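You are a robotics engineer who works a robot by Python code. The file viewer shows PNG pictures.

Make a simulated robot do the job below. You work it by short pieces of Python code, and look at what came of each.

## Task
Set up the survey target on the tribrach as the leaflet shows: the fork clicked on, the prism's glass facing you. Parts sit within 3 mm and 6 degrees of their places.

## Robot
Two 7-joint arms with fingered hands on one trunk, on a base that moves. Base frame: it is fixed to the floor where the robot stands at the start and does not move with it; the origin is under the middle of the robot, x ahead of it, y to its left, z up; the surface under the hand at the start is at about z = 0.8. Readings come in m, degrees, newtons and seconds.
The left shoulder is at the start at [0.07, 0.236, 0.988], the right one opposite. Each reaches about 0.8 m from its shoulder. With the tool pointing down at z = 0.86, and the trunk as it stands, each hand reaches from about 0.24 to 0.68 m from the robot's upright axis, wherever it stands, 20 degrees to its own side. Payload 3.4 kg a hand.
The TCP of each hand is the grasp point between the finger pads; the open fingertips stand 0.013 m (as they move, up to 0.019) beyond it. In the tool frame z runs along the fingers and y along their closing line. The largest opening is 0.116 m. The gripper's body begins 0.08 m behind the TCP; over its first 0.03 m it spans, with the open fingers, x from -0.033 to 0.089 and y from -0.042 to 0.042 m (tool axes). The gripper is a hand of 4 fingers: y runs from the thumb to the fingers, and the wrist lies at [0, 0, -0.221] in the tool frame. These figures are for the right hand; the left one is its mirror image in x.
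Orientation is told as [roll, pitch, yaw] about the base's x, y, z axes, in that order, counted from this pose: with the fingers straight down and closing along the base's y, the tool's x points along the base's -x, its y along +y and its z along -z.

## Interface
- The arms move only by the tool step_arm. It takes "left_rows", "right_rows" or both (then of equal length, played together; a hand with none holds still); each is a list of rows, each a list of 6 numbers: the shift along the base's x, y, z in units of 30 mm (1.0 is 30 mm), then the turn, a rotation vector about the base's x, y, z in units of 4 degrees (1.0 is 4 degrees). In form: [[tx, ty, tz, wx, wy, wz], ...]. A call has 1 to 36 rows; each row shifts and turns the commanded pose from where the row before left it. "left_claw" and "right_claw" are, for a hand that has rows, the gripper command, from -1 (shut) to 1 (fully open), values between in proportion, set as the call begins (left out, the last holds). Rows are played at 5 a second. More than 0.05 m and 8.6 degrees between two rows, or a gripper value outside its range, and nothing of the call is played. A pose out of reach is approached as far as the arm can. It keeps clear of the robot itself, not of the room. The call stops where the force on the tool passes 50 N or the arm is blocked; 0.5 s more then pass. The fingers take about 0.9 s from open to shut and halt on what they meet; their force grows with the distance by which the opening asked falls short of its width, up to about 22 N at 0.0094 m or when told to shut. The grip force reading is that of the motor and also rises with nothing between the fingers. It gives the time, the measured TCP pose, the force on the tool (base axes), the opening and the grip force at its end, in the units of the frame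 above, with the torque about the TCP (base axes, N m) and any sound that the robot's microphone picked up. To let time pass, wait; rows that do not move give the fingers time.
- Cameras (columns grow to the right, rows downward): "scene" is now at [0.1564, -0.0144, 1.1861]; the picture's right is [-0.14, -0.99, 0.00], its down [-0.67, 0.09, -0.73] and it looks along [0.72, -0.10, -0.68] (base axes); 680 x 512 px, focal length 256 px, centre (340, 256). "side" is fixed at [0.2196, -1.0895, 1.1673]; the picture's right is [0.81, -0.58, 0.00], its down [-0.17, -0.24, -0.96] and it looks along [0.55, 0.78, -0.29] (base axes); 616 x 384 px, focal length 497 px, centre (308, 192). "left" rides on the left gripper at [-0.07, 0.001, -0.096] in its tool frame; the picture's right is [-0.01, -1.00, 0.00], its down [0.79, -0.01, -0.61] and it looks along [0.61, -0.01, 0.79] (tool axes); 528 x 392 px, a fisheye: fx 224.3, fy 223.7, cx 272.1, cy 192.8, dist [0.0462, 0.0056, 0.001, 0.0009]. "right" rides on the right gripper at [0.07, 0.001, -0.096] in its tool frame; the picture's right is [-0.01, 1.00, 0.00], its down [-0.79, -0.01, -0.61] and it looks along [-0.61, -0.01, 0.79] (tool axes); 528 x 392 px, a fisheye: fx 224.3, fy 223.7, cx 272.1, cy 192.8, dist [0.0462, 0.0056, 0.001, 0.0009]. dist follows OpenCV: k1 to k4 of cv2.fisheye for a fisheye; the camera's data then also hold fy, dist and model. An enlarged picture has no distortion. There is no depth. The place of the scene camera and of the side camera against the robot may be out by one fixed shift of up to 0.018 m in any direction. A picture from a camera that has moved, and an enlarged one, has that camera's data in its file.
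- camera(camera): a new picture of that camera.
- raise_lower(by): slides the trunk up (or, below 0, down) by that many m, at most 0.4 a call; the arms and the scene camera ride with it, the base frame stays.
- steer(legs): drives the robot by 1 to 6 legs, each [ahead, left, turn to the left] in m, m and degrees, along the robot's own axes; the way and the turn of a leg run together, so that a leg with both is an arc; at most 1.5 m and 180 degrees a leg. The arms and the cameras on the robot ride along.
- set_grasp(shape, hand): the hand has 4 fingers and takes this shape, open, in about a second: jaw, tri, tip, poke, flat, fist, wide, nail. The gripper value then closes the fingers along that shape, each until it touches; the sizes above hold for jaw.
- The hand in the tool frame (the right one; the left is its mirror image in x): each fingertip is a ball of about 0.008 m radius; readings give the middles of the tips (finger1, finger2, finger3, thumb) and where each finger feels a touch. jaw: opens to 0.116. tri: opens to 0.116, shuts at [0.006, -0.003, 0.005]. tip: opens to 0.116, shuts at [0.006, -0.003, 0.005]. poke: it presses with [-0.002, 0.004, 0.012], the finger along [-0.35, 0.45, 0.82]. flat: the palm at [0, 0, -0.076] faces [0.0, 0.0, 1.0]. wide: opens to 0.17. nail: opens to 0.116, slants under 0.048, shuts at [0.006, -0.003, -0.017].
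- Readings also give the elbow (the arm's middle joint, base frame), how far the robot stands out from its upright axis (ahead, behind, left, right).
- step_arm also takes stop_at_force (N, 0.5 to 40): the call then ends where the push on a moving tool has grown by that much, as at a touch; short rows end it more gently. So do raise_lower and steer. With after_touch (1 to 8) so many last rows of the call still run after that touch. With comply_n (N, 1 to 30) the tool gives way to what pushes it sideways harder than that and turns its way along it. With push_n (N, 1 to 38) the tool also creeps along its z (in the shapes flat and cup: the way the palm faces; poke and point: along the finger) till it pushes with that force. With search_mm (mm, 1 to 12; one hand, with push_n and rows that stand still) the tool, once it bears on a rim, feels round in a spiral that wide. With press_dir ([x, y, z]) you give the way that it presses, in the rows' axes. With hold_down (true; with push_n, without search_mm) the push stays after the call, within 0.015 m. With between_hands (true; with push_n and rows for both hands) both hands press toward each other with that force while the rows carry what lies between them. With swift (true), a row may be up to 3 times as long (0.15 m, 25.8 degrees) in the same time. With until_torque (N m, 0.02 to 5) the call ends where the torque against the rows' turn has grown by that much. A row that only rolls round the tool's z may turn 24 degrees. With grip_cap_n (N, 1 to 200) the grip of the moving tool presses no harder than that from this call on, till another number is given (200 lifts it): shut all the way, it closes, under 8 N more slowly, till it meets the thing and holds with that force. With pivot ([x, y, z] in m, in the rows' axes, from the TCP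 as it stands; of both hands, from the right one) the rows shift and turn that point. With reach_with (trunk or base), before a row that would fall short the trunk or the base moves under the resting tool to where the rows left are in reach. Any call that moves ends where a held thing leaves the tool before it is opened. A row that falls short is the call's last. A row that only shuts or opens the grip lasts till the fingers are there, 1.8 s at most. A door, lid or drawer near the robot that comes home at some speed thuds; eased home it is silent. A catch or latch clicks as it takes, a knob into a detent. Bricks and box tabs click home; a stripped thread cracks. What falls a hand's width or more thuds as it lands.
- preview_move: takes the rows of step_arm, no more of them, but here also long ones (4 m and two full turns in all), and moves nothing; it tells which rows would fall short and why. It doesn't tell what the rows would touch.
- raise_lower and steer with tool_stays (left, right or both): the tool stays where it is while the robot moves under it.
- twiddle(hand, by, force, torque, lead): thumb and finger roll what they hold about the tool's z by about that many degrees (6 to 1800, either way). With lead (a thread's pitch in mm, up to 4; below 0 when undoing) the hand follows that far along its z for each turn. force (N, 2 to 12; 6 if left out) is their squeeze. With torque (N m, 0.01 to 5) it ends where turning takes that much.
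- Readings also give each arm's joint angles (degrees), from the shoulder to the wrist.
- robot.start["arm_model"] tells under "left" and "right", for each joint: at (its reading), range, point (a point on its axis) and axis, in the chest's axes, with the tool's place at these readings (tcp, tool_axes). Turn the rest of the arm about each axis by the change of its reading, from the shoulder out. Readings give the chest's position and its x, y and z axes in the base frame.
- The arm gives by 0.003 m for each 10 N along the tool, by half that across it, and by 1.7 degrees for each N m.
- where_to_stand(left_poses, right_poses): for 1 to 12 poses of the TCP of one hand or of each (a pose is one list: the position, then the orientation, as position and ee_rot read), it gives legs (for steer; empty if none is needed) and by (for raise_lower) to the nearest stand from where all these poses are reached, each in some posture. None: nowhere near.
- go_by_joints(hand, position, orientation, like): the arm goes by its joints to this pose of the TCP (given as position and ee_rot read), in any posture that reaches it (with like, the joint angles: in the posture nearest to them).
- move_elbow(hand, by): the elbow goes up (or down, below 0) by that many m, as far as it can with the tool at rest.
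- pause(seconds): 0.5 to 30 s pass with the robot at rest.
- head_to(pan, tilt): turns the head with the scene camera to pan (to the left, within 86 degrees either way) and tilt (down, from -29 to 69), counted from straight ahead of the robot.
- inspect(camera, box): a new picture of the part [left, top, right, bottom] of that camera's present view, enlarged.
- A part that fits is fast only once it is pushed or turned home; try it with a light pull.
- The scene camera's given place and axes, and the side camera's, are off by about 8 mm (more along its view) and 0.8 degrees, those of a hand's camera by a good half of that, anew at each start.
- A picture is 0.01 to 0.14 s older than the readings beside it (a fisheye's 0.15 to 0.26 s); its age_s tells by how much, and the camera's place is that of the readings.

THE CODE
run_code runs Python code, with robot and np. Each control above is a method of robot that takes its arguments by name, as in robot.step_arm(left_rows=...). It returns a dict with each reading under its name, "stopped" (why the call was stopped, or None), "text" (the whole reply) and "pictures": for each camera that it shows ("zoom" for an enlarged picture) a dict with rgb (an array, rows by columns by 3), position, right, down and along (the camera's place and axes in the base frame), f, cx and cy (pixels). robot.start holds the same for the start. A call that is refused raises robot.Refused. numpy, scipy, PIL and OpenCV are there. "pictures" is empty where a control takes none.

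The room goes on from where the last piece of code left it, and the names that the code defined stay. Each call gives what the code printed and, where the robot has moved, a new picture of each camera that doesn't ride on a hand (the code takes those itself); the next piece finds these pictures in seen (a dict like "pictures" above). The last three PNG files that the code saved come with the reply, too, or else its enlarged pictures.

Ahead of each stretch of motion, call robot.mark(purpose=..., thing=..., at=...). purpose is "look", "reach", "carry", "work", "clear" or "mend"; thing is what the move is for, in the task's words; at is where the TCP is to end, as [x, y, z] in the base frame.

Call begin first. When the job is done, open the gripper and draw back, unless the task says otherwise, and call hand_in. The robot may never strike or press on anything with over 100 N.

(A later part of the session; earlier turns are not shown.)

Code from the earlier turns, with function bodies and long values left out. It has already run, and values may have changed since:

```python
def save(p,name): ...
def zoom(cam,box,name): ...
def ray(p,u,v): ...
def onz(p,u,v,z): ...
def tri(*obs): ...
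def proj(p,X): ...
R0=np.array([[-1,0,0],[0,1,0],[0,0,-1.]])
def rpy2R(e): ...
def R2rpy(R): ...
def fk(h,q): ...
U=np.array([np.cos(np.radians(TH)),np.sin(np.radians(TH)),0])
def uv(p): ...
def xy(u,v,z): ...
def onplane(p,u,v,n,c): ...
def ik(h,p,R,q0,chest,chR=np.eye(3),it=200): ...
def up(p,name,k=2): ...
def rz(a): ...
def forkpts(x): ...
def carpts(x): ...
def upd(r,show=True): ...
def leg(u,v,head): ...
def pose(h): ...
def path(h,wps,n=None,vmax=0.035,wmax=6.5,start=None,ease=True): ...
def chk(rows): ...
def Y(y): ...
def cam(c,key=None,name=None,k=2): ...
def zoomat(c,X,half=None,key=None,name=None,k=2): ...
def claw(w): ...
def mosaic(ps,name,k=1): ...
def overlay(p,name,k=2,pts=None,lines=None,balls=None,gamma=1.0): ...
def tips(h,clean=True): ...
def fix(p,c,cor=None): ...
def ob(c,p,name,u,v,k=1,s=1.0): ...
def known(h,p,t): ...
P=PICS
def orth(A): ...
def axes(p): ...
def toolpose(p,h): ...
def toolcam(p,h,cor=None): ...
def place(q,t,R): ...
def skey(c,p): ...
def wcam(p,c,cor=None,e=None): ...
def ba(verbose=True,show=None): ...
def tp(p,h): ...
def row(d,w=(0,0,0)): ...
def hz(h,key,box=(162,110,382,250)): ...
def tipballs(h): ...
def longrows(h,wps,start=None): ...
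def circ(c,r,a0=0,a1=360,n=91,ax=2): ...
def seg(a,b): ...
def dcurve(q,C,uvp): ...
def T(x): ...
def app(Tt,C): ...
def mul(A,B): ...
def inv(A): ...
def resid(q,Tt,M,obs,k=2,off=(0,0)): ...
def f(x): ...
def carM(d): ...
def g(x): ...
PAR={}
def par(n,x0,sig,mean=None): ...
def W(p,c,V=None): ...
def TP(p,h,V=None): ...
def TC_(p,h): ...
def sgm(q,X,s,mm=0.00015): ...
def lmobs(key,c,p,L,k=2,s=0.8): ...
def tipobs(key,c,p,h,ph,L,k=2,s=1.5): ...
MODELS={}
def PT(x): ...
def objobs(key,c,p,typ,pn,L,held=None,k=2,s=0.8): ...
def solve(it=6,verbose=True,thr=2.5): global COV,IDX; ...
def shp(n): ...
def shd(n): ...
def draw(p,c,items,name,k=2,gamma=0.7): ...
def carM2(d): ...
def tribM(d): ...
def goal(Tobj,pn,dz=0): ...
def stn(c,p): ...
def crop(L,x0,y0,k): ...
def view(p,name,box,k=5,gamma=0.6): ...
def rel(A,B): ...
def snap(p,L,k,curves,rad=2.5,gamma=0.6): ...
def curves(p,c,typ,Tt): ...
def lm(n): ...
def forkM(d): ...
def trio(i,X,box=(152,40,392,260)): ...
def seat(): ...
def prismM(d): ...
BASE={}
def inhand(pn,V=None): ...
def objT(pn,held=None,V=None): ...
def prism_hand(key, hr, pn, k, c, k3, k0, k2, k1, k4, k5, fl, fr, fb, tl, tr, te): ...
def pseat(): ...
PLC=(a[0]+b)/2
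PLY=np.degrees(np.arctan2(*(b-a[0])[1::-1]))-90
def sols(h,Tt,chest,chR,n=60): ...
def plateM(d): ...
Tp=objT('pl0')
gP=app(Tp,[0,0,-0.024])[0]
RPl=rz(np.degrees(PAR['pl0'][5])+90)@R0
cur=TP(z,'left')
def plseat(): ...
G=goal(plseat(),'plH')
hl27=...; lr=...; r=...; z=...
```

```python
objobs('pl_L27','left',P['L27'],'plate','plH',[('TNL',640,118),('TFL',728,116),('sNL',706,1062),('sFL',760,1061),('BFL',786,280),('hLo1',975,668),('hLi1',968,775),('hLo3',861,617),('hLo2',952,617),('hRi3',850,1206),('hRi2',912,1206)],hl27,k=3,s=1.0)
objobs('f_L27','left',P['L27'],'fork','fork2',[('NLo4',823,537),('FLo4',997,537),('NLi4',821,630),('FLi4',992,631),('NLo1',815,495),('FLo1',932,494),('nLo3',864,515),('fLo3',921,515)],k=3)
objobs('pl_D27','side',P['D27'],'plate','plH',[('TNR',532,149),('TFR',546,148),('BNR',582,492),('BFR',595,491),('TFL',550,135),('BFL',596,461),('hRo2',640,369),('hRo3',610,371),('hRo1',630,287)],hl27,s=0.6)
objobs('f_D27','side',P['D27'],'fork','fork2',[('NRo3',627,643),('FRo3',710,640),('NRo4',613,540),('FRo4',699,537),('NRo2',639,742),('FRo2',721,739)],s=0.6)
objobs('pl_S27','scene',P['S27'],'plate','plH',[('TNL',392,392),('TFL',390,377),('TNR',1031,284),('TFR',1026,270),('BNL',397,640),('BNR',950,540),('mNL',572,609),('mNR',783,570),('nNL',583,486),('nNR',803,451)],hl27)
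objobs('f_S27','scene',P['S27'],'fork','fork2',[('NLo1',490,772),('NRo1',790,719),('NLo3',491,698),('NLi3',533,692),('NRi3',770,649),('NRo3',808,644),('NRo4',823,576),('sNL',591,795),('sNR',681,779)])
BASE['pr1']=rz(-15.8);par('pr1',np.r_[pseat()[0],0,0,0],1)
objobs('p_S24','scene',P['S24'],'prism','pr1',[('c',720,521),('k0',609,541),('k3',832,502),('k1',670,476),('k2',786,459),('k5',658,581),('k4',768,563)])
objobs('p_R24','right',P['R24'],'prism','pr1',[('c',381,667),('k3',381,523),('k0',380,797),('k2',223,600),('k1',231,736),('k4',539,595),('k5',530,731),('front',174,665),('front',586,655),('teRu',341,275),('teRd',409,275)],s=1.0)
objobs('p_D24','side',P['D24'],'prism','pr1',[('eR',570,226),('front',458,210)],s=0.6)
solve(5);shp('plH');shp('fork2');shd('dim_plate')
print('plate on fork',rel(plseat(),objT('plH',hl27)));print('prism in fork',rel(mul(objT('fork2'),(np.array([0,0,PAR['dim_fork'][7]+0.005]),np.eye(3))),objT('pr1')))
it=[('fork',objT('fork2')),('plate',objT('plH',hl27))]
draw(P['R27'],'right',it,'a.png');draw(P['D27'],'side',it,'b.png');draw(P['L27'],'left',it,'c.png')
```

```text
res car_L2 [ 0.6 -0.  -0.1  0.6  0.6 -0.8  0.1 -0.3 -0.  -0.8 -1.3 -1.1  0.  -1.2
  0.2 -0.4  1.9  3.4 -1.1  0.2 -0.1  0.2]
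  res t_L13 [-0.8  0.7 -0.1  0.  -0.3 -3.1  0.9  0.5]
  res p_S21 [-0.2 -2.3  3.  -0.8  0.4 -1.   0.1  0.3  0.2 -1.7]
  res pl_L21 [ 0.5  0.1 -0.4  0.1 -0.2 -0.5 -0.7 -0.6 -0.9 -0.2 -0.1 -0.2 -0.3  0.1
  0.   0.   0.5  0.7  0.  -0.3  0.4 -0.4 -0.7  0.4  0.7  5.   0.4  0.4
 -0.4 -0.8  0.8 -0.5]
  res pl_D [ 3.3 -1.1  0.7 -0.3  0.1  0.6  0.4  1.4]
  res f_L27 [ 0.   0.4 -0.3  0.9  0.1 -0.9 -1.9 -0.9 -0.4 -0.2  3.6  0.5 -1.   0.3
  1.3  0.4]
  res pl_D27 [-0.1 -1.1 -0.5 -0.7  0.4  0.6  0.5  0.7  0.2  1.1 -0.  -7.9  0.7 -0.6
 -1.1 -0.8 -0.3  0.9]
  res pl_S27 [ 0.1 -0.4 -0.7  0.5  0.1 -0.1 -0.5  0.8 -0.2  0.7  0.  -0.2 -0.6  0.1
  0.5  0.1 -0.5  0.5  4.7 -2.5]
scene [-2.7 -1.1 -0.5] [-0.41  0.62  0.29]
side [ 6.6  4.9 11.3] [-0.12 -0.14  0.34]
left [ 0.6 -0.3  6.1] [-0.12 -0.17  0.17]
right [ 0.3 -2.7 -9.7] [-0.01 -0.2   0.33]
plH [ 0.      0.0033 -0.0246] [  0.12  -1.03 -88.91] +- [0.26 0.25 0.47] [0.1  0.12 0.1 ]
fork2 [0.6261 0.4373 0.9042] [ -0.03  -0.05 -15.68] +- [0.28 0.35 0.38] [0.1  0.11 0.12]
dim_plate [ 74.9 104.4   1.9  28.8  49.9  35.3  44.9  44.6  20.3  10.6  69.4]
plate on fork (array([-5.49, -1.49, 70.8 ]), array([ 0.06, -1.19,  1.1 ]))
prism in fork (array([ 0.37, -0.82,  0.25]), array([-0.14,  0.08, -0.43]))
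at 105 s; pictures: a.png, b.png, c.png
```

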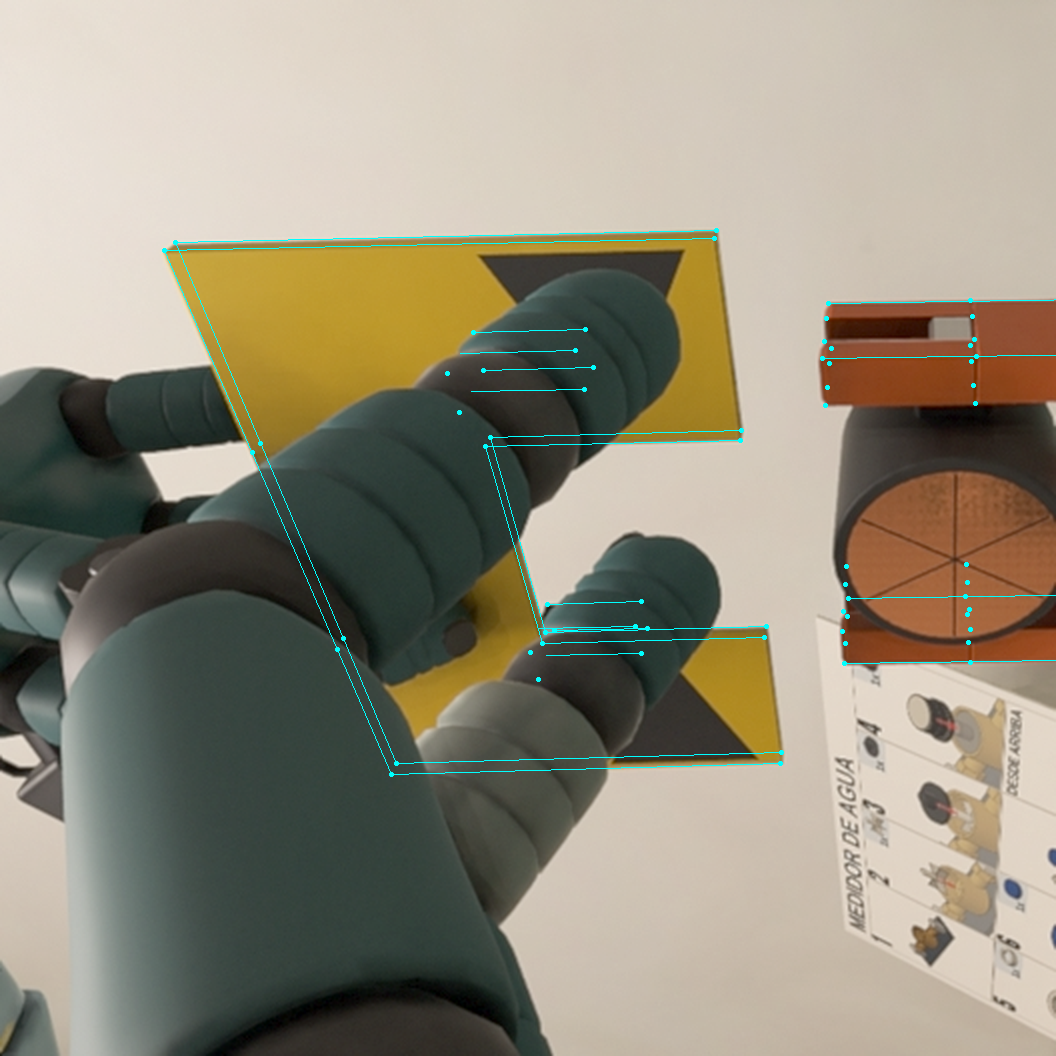

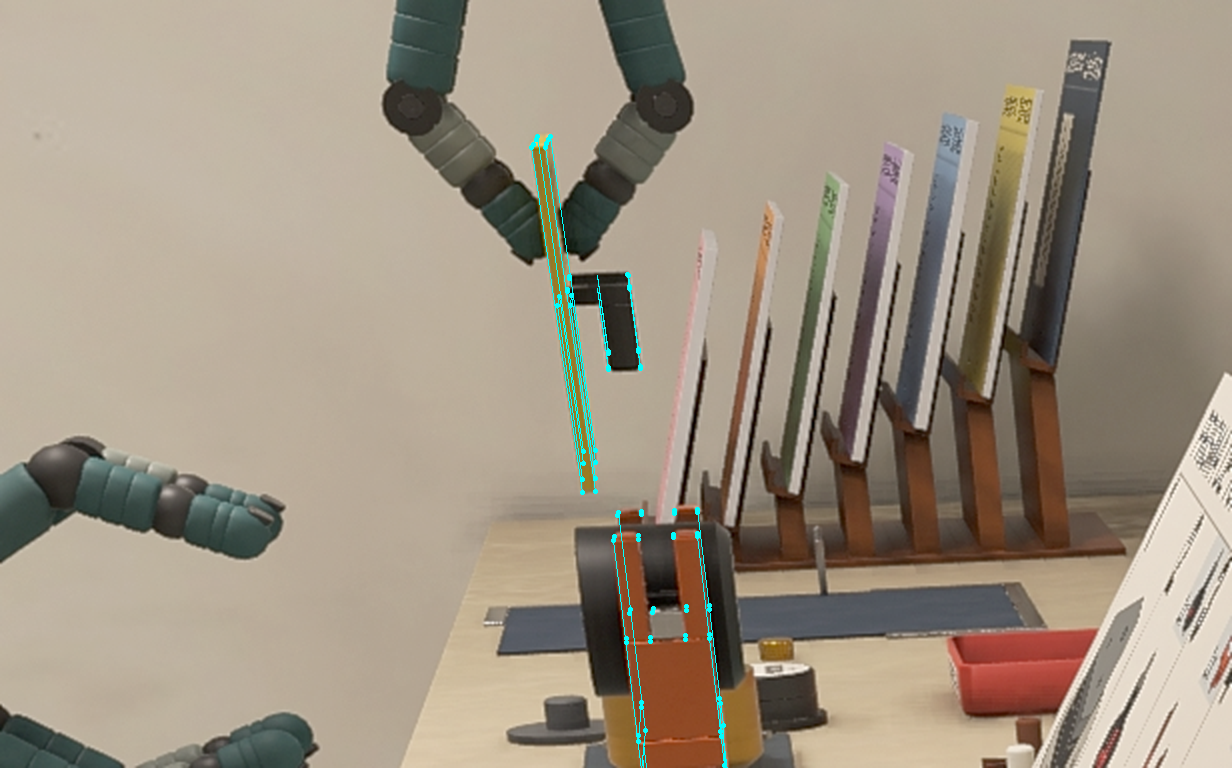

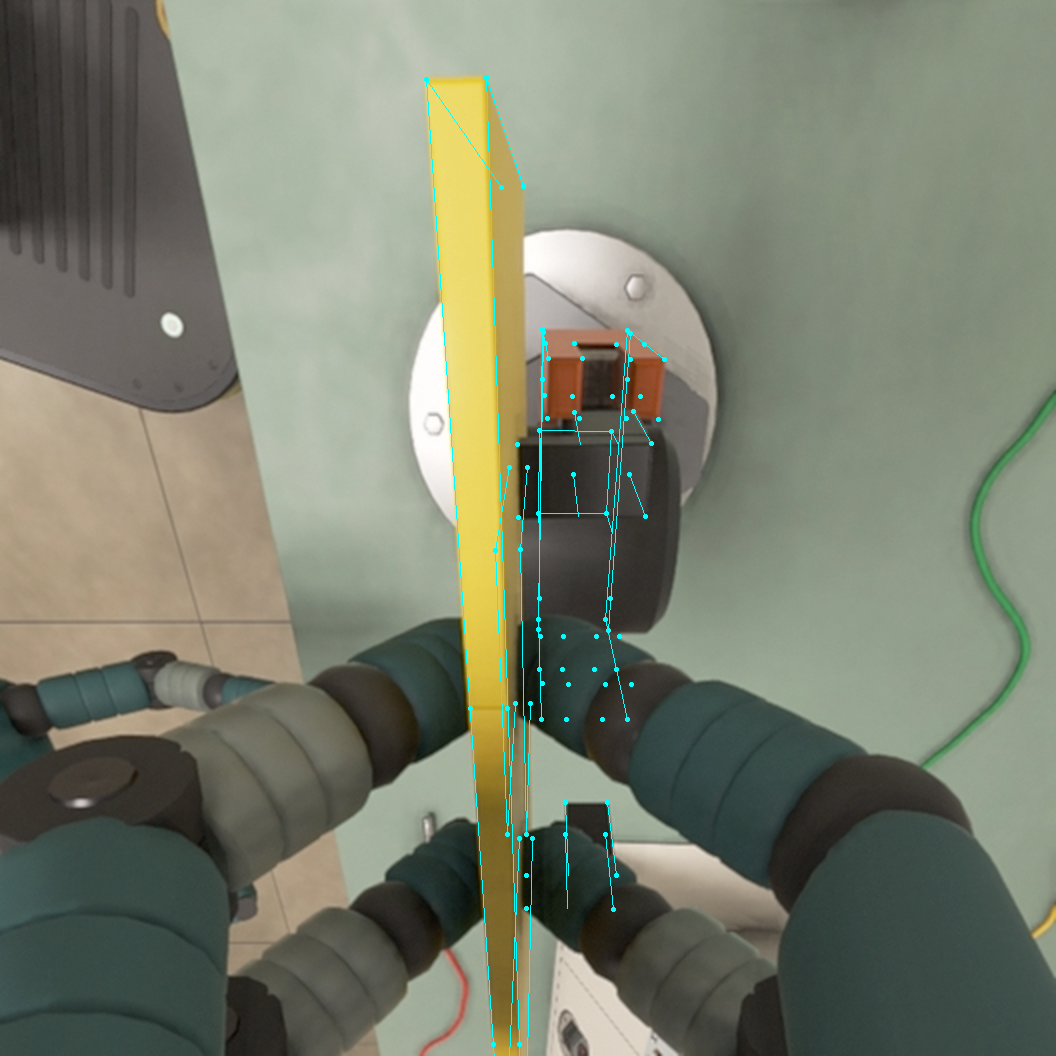

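```python
import inspect as _i
print(rel(plseat(),objT('plH',hl27)))
print(pose('left'))
```

```text
(array([-5.49, -1.49, 70.8 ]), array([ 0.06, -1.19,  1.1 ]))
(array([0.6094, 0.4421, 1.1015]), array([[-0.2689, -0.9632,  0.0029],
       [-0.9632,  0.2689, -0.0026],
       [ 0.0017, -0.0035, -1.    ]]))
at 105 s; pictures: none, as the robot has not moved
```

```python
S=plseat();print(S[0],uv(S[0]),S[1].round(3))
print(objT('fork2')[1].round(4))
g=goal(S,'plH',0.023);print(g[0],R2rpy(g[1]))
print(TP(P['L27'],'left'),PAR['dim_plate'])
print(list(P.keys())[-12:])
X=S[0]+[0,0,0.0]
zs=zoomat('side',objT('fork2')[0]+[0,0,0.14],half=60)
zc=zoomat('scene',objT('fork2')[0]+[0,0,0.12],half=75)
zh=hz('left','Lx',(162,10,382,260))
from PIL import Image
for z,n in((zs,'a'),(zc,'b'),(zh,'c')):
    print(z['rgb'].shape)
    Image.fromarray(z['rgb']).resize((z['rgb'].shape[1]*2,z['rgb'].shape[0]*2),Image.BICUBIC).save(n+'.png')
```

```text
[0.6111 0.4416 1.0547] [0.4729 0.5872 1.0547] [[ 0.963  0.27  -0.001]
 [-0.27   0.963  0.001]
 [ 0.001 -0.001  1.   ]]
[[ 0.9628  0.2702 -0.0006]
 [-0.2702  0.9628  0.0007]
 [ 0.0008 -0.0005  1.    ]]
[0.6139 0.4408 1.0531] [ 0.9812  0.1685 73.2311]
(array([0.6086, 0.4408, 1.1009]), array([[-0.2701, -0.9628,  0.0031],
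       [-0.9628,  0.2701, -0.0025],
       [ 0.0015, -0.0037, -1.    ]])) [0.0749 0.1044 0.0019 0.0288 0.0499 0.0353 0.0449 0.0446 0.0203 0.0106
 0.0694]
['D23', 'S23', 'D24', 'S24', 'R24', 'L25', 'L26', 'S26', 'L27', 'D27', 'S27', 'R27']
(384, 616, 3)
(512, 680, 3)
(528, 528, 3)
at 105 s; pictures: a.png, b.png, c.png
```

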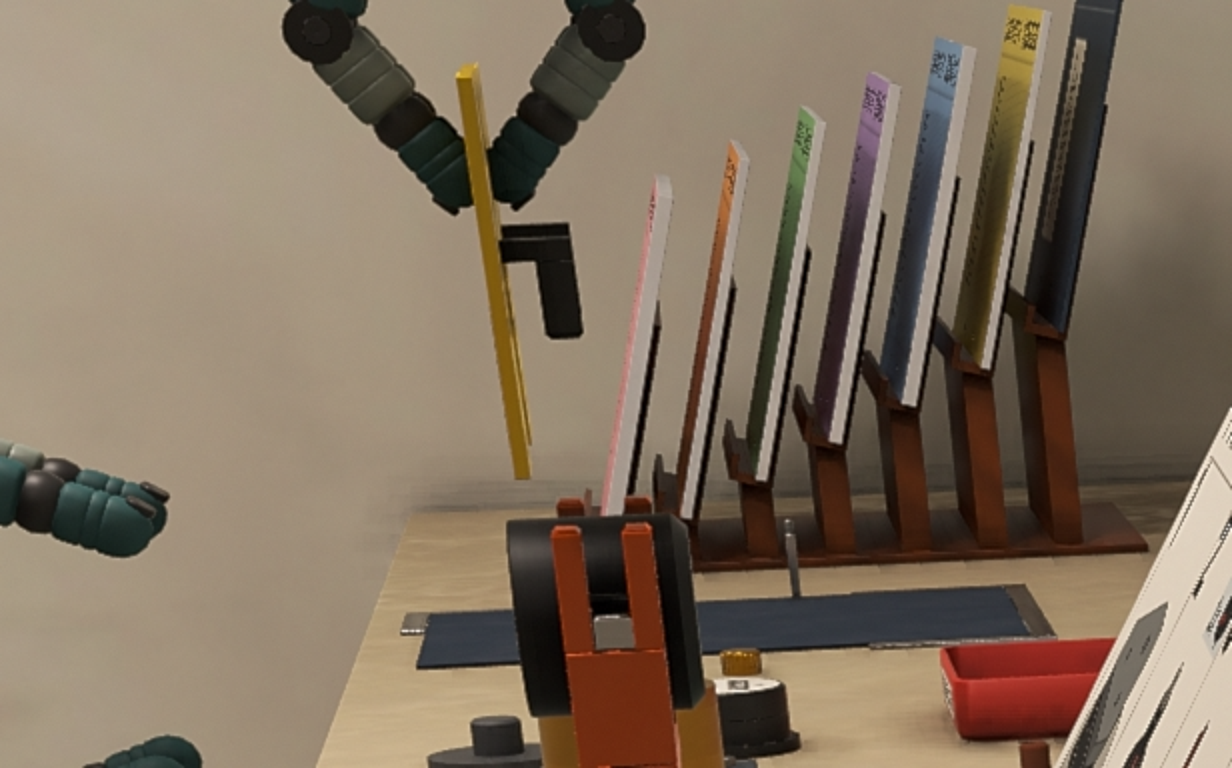

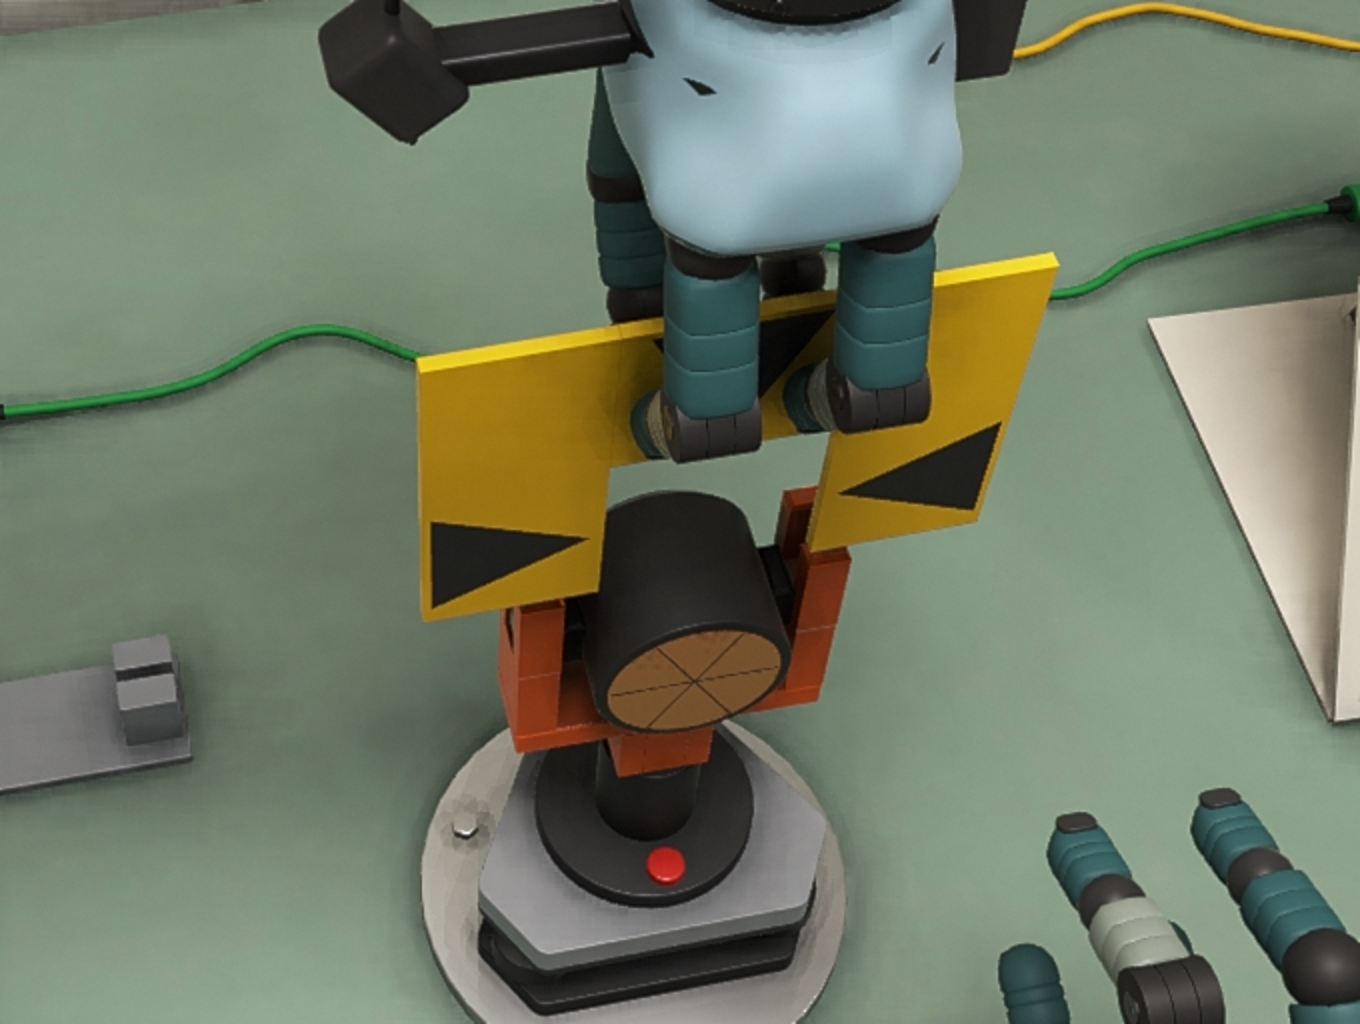

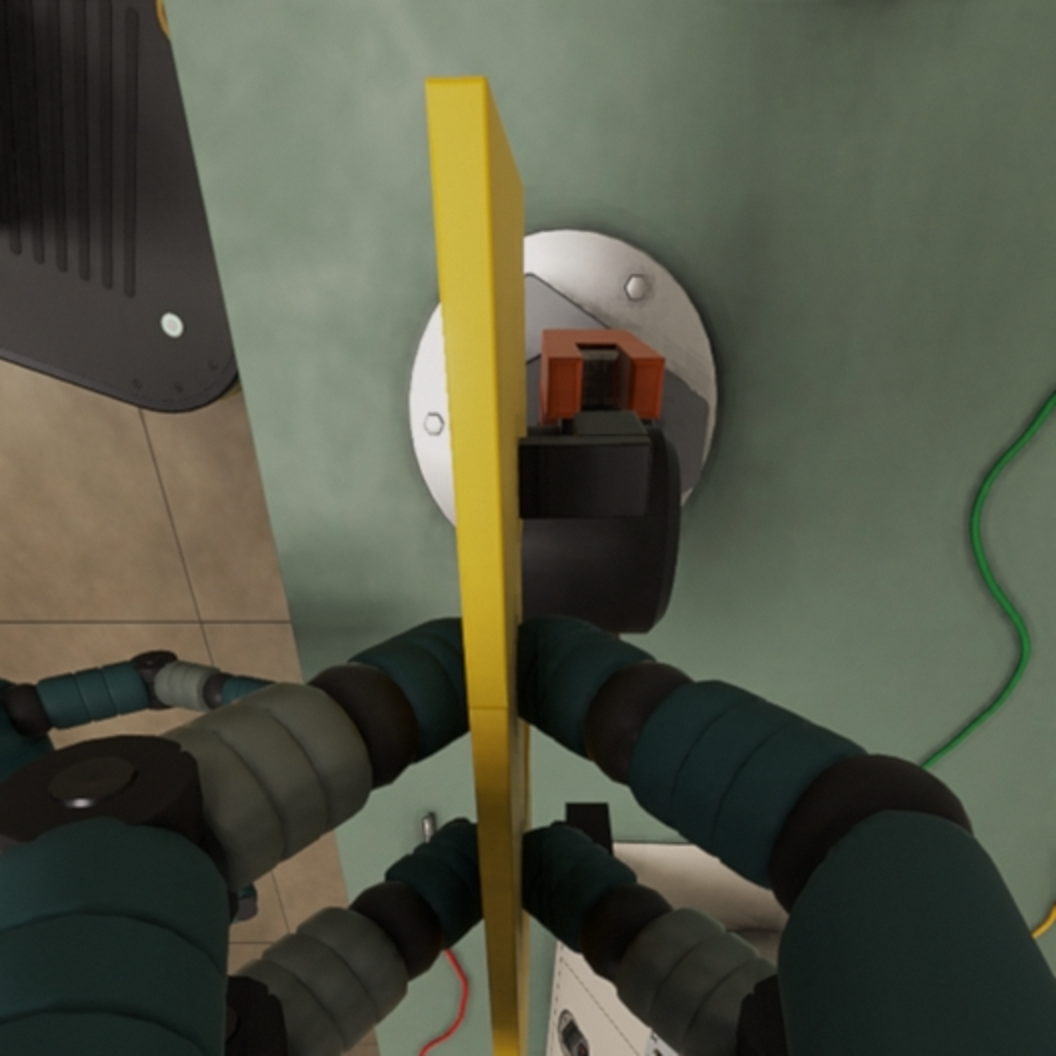

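```python
def plgoal(dx,dy,dz):
    S=plseat();return goal((S[0]+S[1]@np.array([dx,dy,0]),S[1]),'plH',dz)
g1=plgoal(-0.003,-0.0005,0.060);g2=plgoal(-0.0022,-0.0005,0.034)
st=TP(P['L27'],'left')
rows=path('left',[g1],n=4,start=st,ease=False)+path('left',[g2],n=8,start=g1,ease=False)
chk(rows)
robot.mark(purpose='carry',thing='target plate',at=[float(x) for x in plgoal(0,-0.0005,0)[0]])
r=upd(robot.step_arm(left_rows=rows,stop_at_force=4))
P['S28']=zoomat('side',objT('fork2')[0]+[0,0,0.11],half=52)
P['D28']=zoomat('scene',objT('fork2')[0]+[0,0,0.10],half=57)
hz('left','L28',(182,30,362,260))
for k,n in(('S28','a'),('D28','b'),('L28','c')):
    z=P[k];Image.fromarray(z['rgb']).resize((z['rgb'].shape[1]*2,z['rgb'].shape[0]*2),Image.BICUBIC).save(n+'.png')
print(rel(plseat(),objT('plH',('left',P['L28']))) if False else '')
```

```text
12 rows; max step 0.003251457903560115 0.4061535109652269
stopped: None t 107.6
left [0.6126, 0.4422, 1.0639] uv [0.4742 0.5882 1.0639] [1.0, 0.3, 73.4] F [0.2, 0.4, -1.9] T [0.01, 0.0, -0.02] open 0.0001 21.7 q [84.3, 12.3, -91.3, 76.5, -93.9, 86.1, 82.2] elb [0.4113 0.8897 1.3098]
right [0.4872, 0.3843, 0.9823] uv [0.3685 0.4992 0.9823] [-89.7, 0.1, 74.1] F [-0.7, 0.0, 0.4] T [0.0, -0.01, 0.03] open 0.0507 0.1 q [34.5, 49.3, -104.1, 108.6, -75.4, -69.5, -55.6] elb [0.0276 0.2907 1.1687]
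base [0.2002, 0.7227, -34.2] [0.0024 0.7499] chest [0.2001, 0.7197, 1.3373]
  > left_touch: [[-0.019, 0.0057, 0.0034], [0.0181, 0.0045, 0.0041], [0.0189, 0.0003, 0.0025], [-0.018, 0.0008, 0.004]]
  > left joints allow a turn about the tool's z of: [250.0, -90.0]
at 108 s; pictures: scene, side, a.png, b.png, c.png
```

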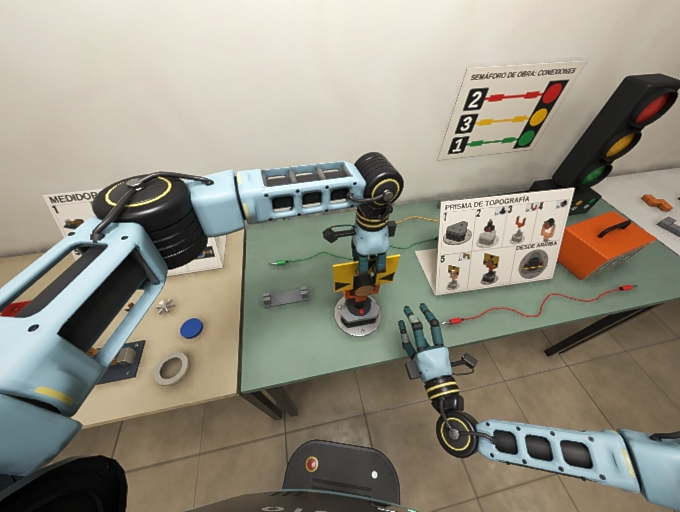

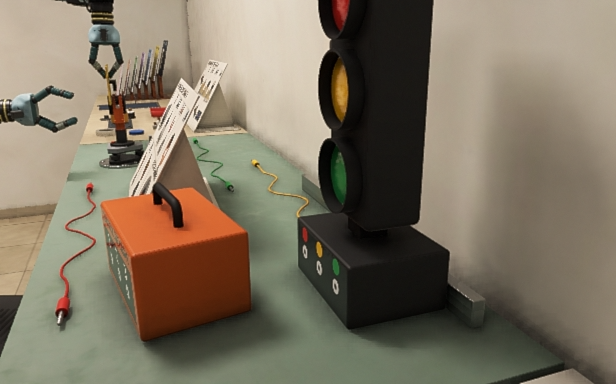

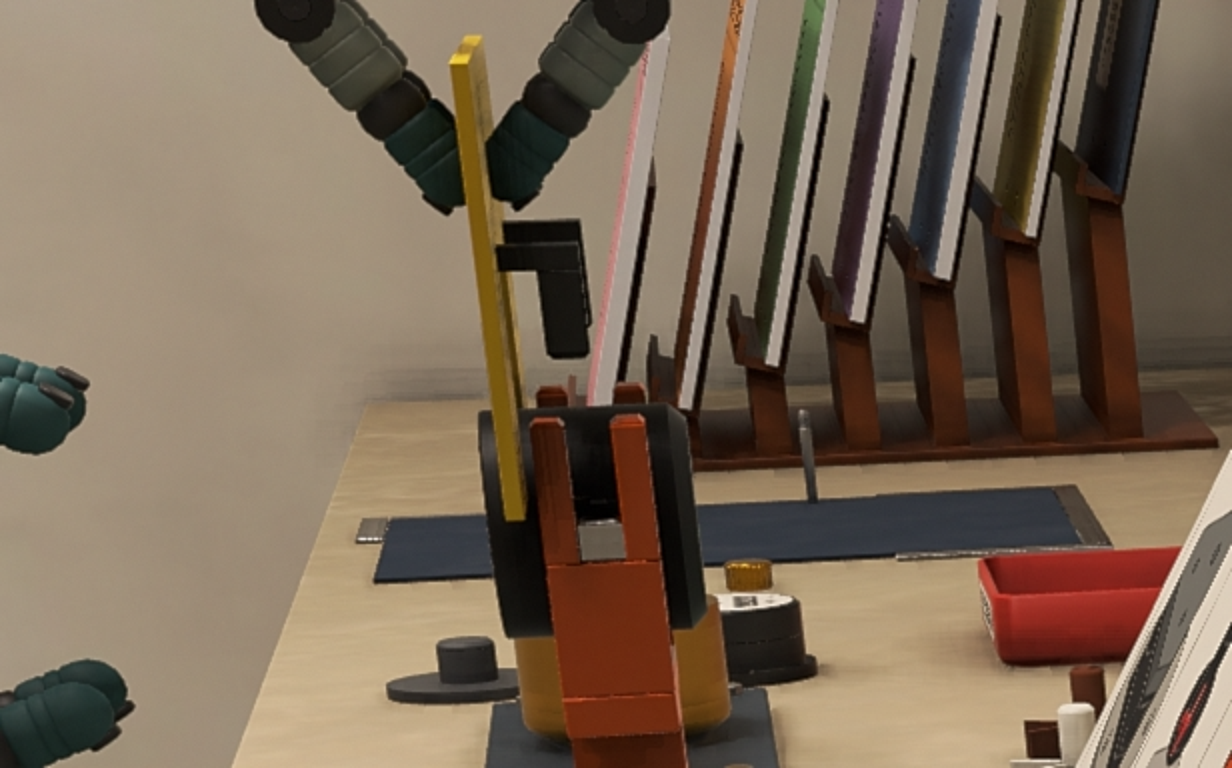

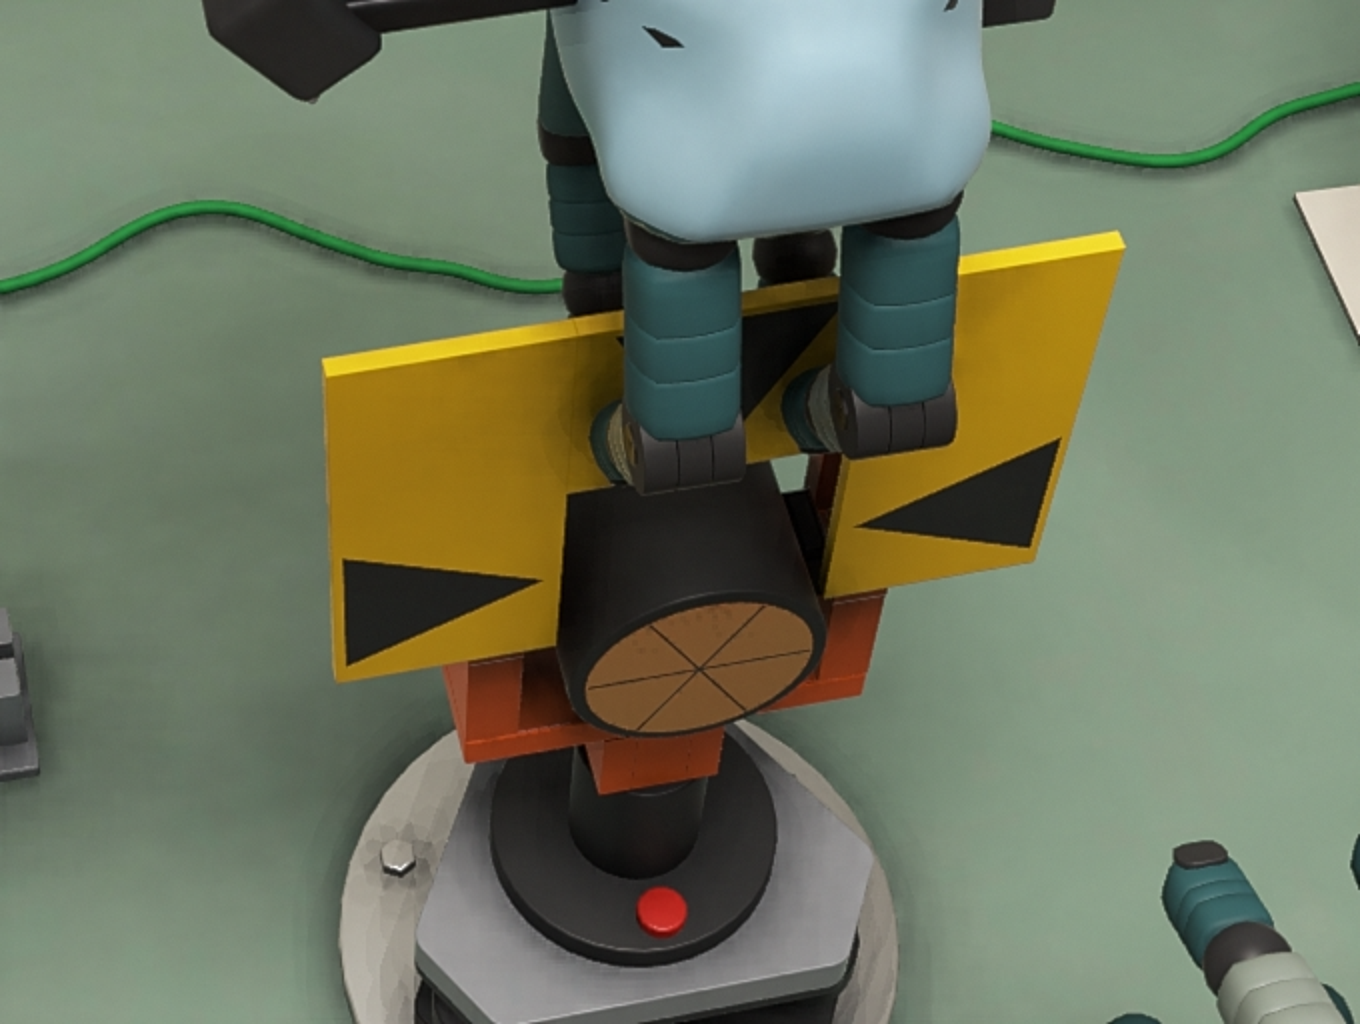

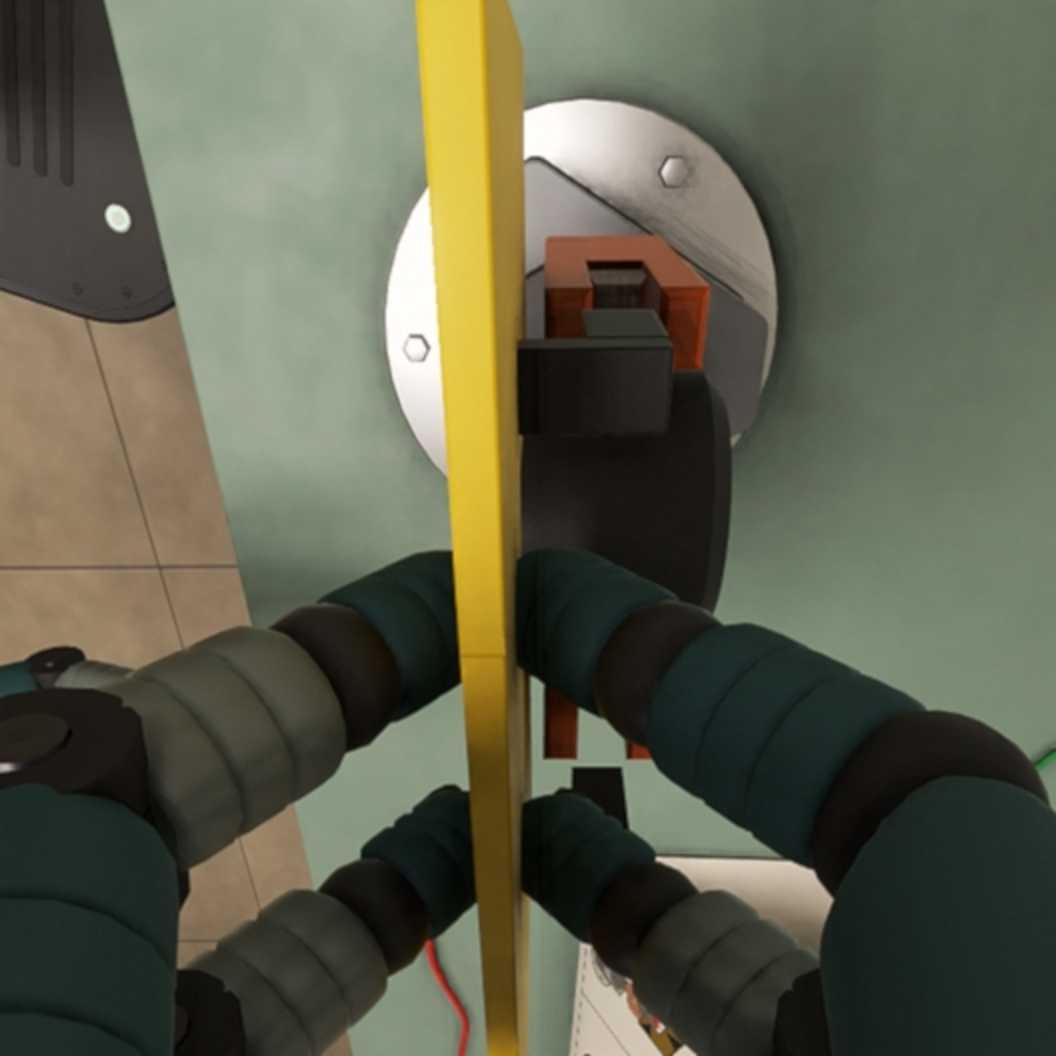

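```python
stn('left',P['L28']);stn('scene',P['D28'])
hl28=('left',P['L28'])
print(rel(plseat(),objT('plH',hl28)))
for t in('fork','plate'):
    print(t,{k:(np.array(v)*1000).round(1).tolist() for k,v in MODELS[t](PAR['dim_'+t]).items()})
it=[('fork',objT('fork2')),('plate',objT('plH',hl28))]
draw(P['S28'],'side',it,'a.png');draw(P['D28'],'scene',it,'b.png');draw(P['L28'],'left',it,'c.png')
```

```text
(array([-2.09,  1.12, 34.07]), array([-0.07,  0.1 ,  0.15]))
fork {'NLo1': [[-12.7, 45.7, 24.3]], 'NLo2': [[-12.7, 45.7, 33.8]], 'NLo3': [[-12.7, 45.7, 65.8]], 'NLo4': [[-12.7, 45.7, 98.6]], 'NLi2': [[-12.7, 34.0, 33.8]], 'NLi3': [[-12.7, 34.0, 65.8]], 'NLi4': [[-12.7, 34.0, 98.6]], 'NRo1': [[-12.7, -45.7, 24.3]], 'NRo2': [[-12.7, -45.7, 33.8]], 'NRo3': [[-12.7, -45.7, 65.8]], 'NRo4': [[-12.7, -45.7, 98.6]], 'NRi2': [[-12.7, -34.0, 33.8]], 'NRi3': [[-12.7, -34.0, 65.8]], 'NRi4': [[-12.7, -34.0, 98.6]], 'FLo1': [[12.7, 45.7, 24.3]], 'FLo2': [[12.7, 45.7, 33.8]], 'FLo3': [[12.7, 45.7, 65.8]], 'FLo4': [[12.7, 45.7, 98.6]], 'FLi2': [[12.7, 34.0, 33.8]], 'FLi3': [[12.7, 34.0, 65.8]], 'FLi4': [[12.7, 34.0, 98.6]], 'FRo1': [[12.7, -45.7, 24.3]], 'FRo2': [[12.7, -45.7, 33.8]], 'FRo3': [[12.7, -45.7, 65.8]], 'FRo4': [[12.7, -45.7, 98.6]], 'FRi2': [[12.7, -34.0, 33.8]], 'FRi3': [[12.7, -34.0, 65.8]], 'FRi4': [[12.7, -34.0, 98.6]], 'nLo3': [[-5.3, 45.7, 65.8]], 'nLo4': [[-5.3, 45.7, 98.6]], 'nLi3': [[-5.3, 34.0, 65.8]], 'nLi4': [[-5.3, 34.0, 98.6]], 'nRo3': [[-5.3, -45.7, 65.8]], 'nRo4': [[-5.3, -45.7, 98.6]], 'nRi3': [[-5.3, -34.0, 65.8]], 'nRi4': [[-5.3, -34.0, 98.6]], 'fLo3': [[5.3, 45.7, 65.8]], 'fLo4': [[5.3, 45.7, 98.6]], 'fLi3': [[5.3, 34.0, 65.8]], 'fLi4': [[5.3, 34.0, 98.6]], 'fRo3': [[5.3, -45.7, 65.8]], 'fRo4': [[5.3, -45.7, 98.6]], 'fRi3': [[5.3, -34.0, 65.8]], 'fRi4': [[5.3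, -34.0, 98.6]], 'sNL': [[-12.8, 14.0, 0.0]], 'vNL': [[-12.8, 14.0, 0.0], [-12.8, 14.0, 24.3]], 'eNL': [[-12.7, 45.7, 24.3], [-12.7, 45.7, 98.6]], 'sNR': [[-12.8, -14.0, 0.0]], 'vNR': [[-12.8, -14.0, 0.0], [-12.8, -14.0, 24.3]], 'eNR': [[-12.7, -45.7, 24.3], [-12.7, -45.7, 98.6]], 'barN': [[-12.7, -45.7, 33.8], [-12.7, 45.7, 33.8]], 'barbN': [[-12.7, -45.7, 24.3], [-12.7, 45.7, 24.3]], 'sbN': [[-12.8, -14.0, 0.0], [-12.8, 14.0, 0.0]], 'sFL': [[12.8, 14.0, 0.0]], 'vFL': [[12.8, 14.0, 0.0], [12.8, 14.0, 24.3]], 'eFL': [[12.7, 45.7, 24.3], [12.7, 45.7, 98.6]], 'sFR': [[12.8, -14.0, 0.0]], 'vFR': [[12.8, -14.0, 0.0], [12.8, -14.0, 24.3]], 'eFR': [[12.7, -45.7, 24.3], [12.7, -45.7, 98.6]], 'barF': [[12.7, -45.7, 33.8], [12.7, 45.7, 33.8]], 'barbF': [[12.7, -45.7, 24.3], [12.7, 45.7, 24.3]], 'sbF': [[12.8, -14.0, 0.0], [12.8, 14.0, 0.0]], 'sbL': [[-12.8, 14.0, 0.0], [12.8, 14.0, 0.0]], 'sbR': [[-12.8, -14.0, 0.0], [12.8, -14.0, 0.0]]}
plate {'TNL': [[-1.9, 74.9, 0.0]], 'BNL': [[-1.9, 74.9, -104.4]], 'nNL': [[-1.9, 28.8, -49.9]], 'mNL': [[-1.9, 28.8, -104.4]], 'sNL': [[-1.9, 28.8, 0.0]], 'eNL': [[-1.9, 74.9, 0.0], [-1.9, 74.9, -104.4]], 'enNL': [[-1.9, 28.8, -49.9], [-1.9, 28.8, -104.4]], 'TNR': [[-1.9, -74.9, 0.0]], 'BNR': [[-1.9, -74.9, -104.4]], 'nNR': [[-1.9, -28.8, -49.9]], 'mNR': [[-1.9, -28.8, -104.4]], 'sNR': [[-1.9, -28.8, 0.0]], 'eNR': [[-1.9, -74.9, 0.0], [-1.9, -74.9, -104.4]], 'enNR': [[-1.9, -28.8, -49.9], [-1.9, -28.8, -104.4]], 'topN': [[-1.9, 74.9, 0.0], [-1.9, -74.9, 0.0]], 'ntN': [[-1.9, 28.8, -49.9], [-1.9, -28.8, -49.9]], 'TFL': [[1.9, 74.9, 0.0]], 'BFL': [[1.9, 74.9, -104.4]], 'nFL': [[1.9, 28.8, -49.9]], 'mFL': [[1.9, 28.8, -104.4]], 'sFL': [[1.9, 28.8, 0.0]], 'eFL': [[1.9, 74.9, 0.0], [1.9, 74.9, -104.4]], 'enFL': [[1.9, 28.8, -49.9], [1.9, 28.8, -104.4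]], 'TFR': [[1.9, -74.9, 0.0]], 'BFR': [[1.9, -74.9, -104.4]], 'nFR': [[1.9, -28.8, -49.9]], 'mFR': [[1.9, -28.8, -104.4]], 'sFR': [[1.9, -28.8, 0.0]], 'eFR': [[1.9, -74.9, 0.0], [1.9, -74.9, -104.4]], 'enFR': [[1.9, -28.8, -49.9], [1.9, -28.8, -104.4]], 'topF': [[1.9, 74.9, 0.0], [1.9, -74.9, 0.0]], 'ntF': [[1.9, 28.8, -49.9], [1.9, -28.8, -49.9]], 'hLi0': [[1.9, 35.3, -44.6]], 'hLi1': [[20.3, 35.3, -44.6]], 'hLi2': [[20.3, 35.3, -69.4]], 'hLi3': [[10.6, 35.3, -69.4]], 'heLi': [[20.3, 35.3, -44.6], [20.3, 35.3, -69.4]], 'hfLi': [[10.6, 35.3, -44.6], [10.6, 35.3, -69.4]], 'hLo0': [[1.9, 44.9, -44.6]], 'hLo1': [[20.3, 44.9, -44.6]], 'hLo2': [[20.3, 44.9, -69.4]], 'hLo3': [[10.6, 44.9, -69.4]], 'heLo': [[20.3, 44.9, -44.6], [20.3, 44.9, -69.4]], 'hfLo': [[10.6, 44.9, -44.6], [10.6, 44.9, -69.4]], 'hRi0': [[1.9, -35.3, -44.6]], 'hRi1': [[20.3, -35.3, -44.6]], 'hRi2': [[20.3, -35.3, -69.4]], 'hRi3': [[10.6, -35.3, -69.4]], 'heRi': [[20.3, -35.3, -44.6], [20.3, -35.3, -69.4]], 'hfRi': [[10.6, -35.3, -44.6], [10.6, -35.3, -69.4]], 'hRo0': [[1.9, -44.9, -44.6]], 'hRo1': [[20.3, -44.9, -44.6]], 'hRo2': [[20.3, -44.9, -69.4]], 'hRo3': [[10.6, -44.9, -69.4]], 'heRo': [[20.3, -44.9, -44.6], [20.3, -44.9, -69.4]], 'hfRo': [[10.6, -44.9, -44.6], [10.6, -44.9, -69.4]]}
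at 108 s; pictures: a.png, b.png, c.png
```

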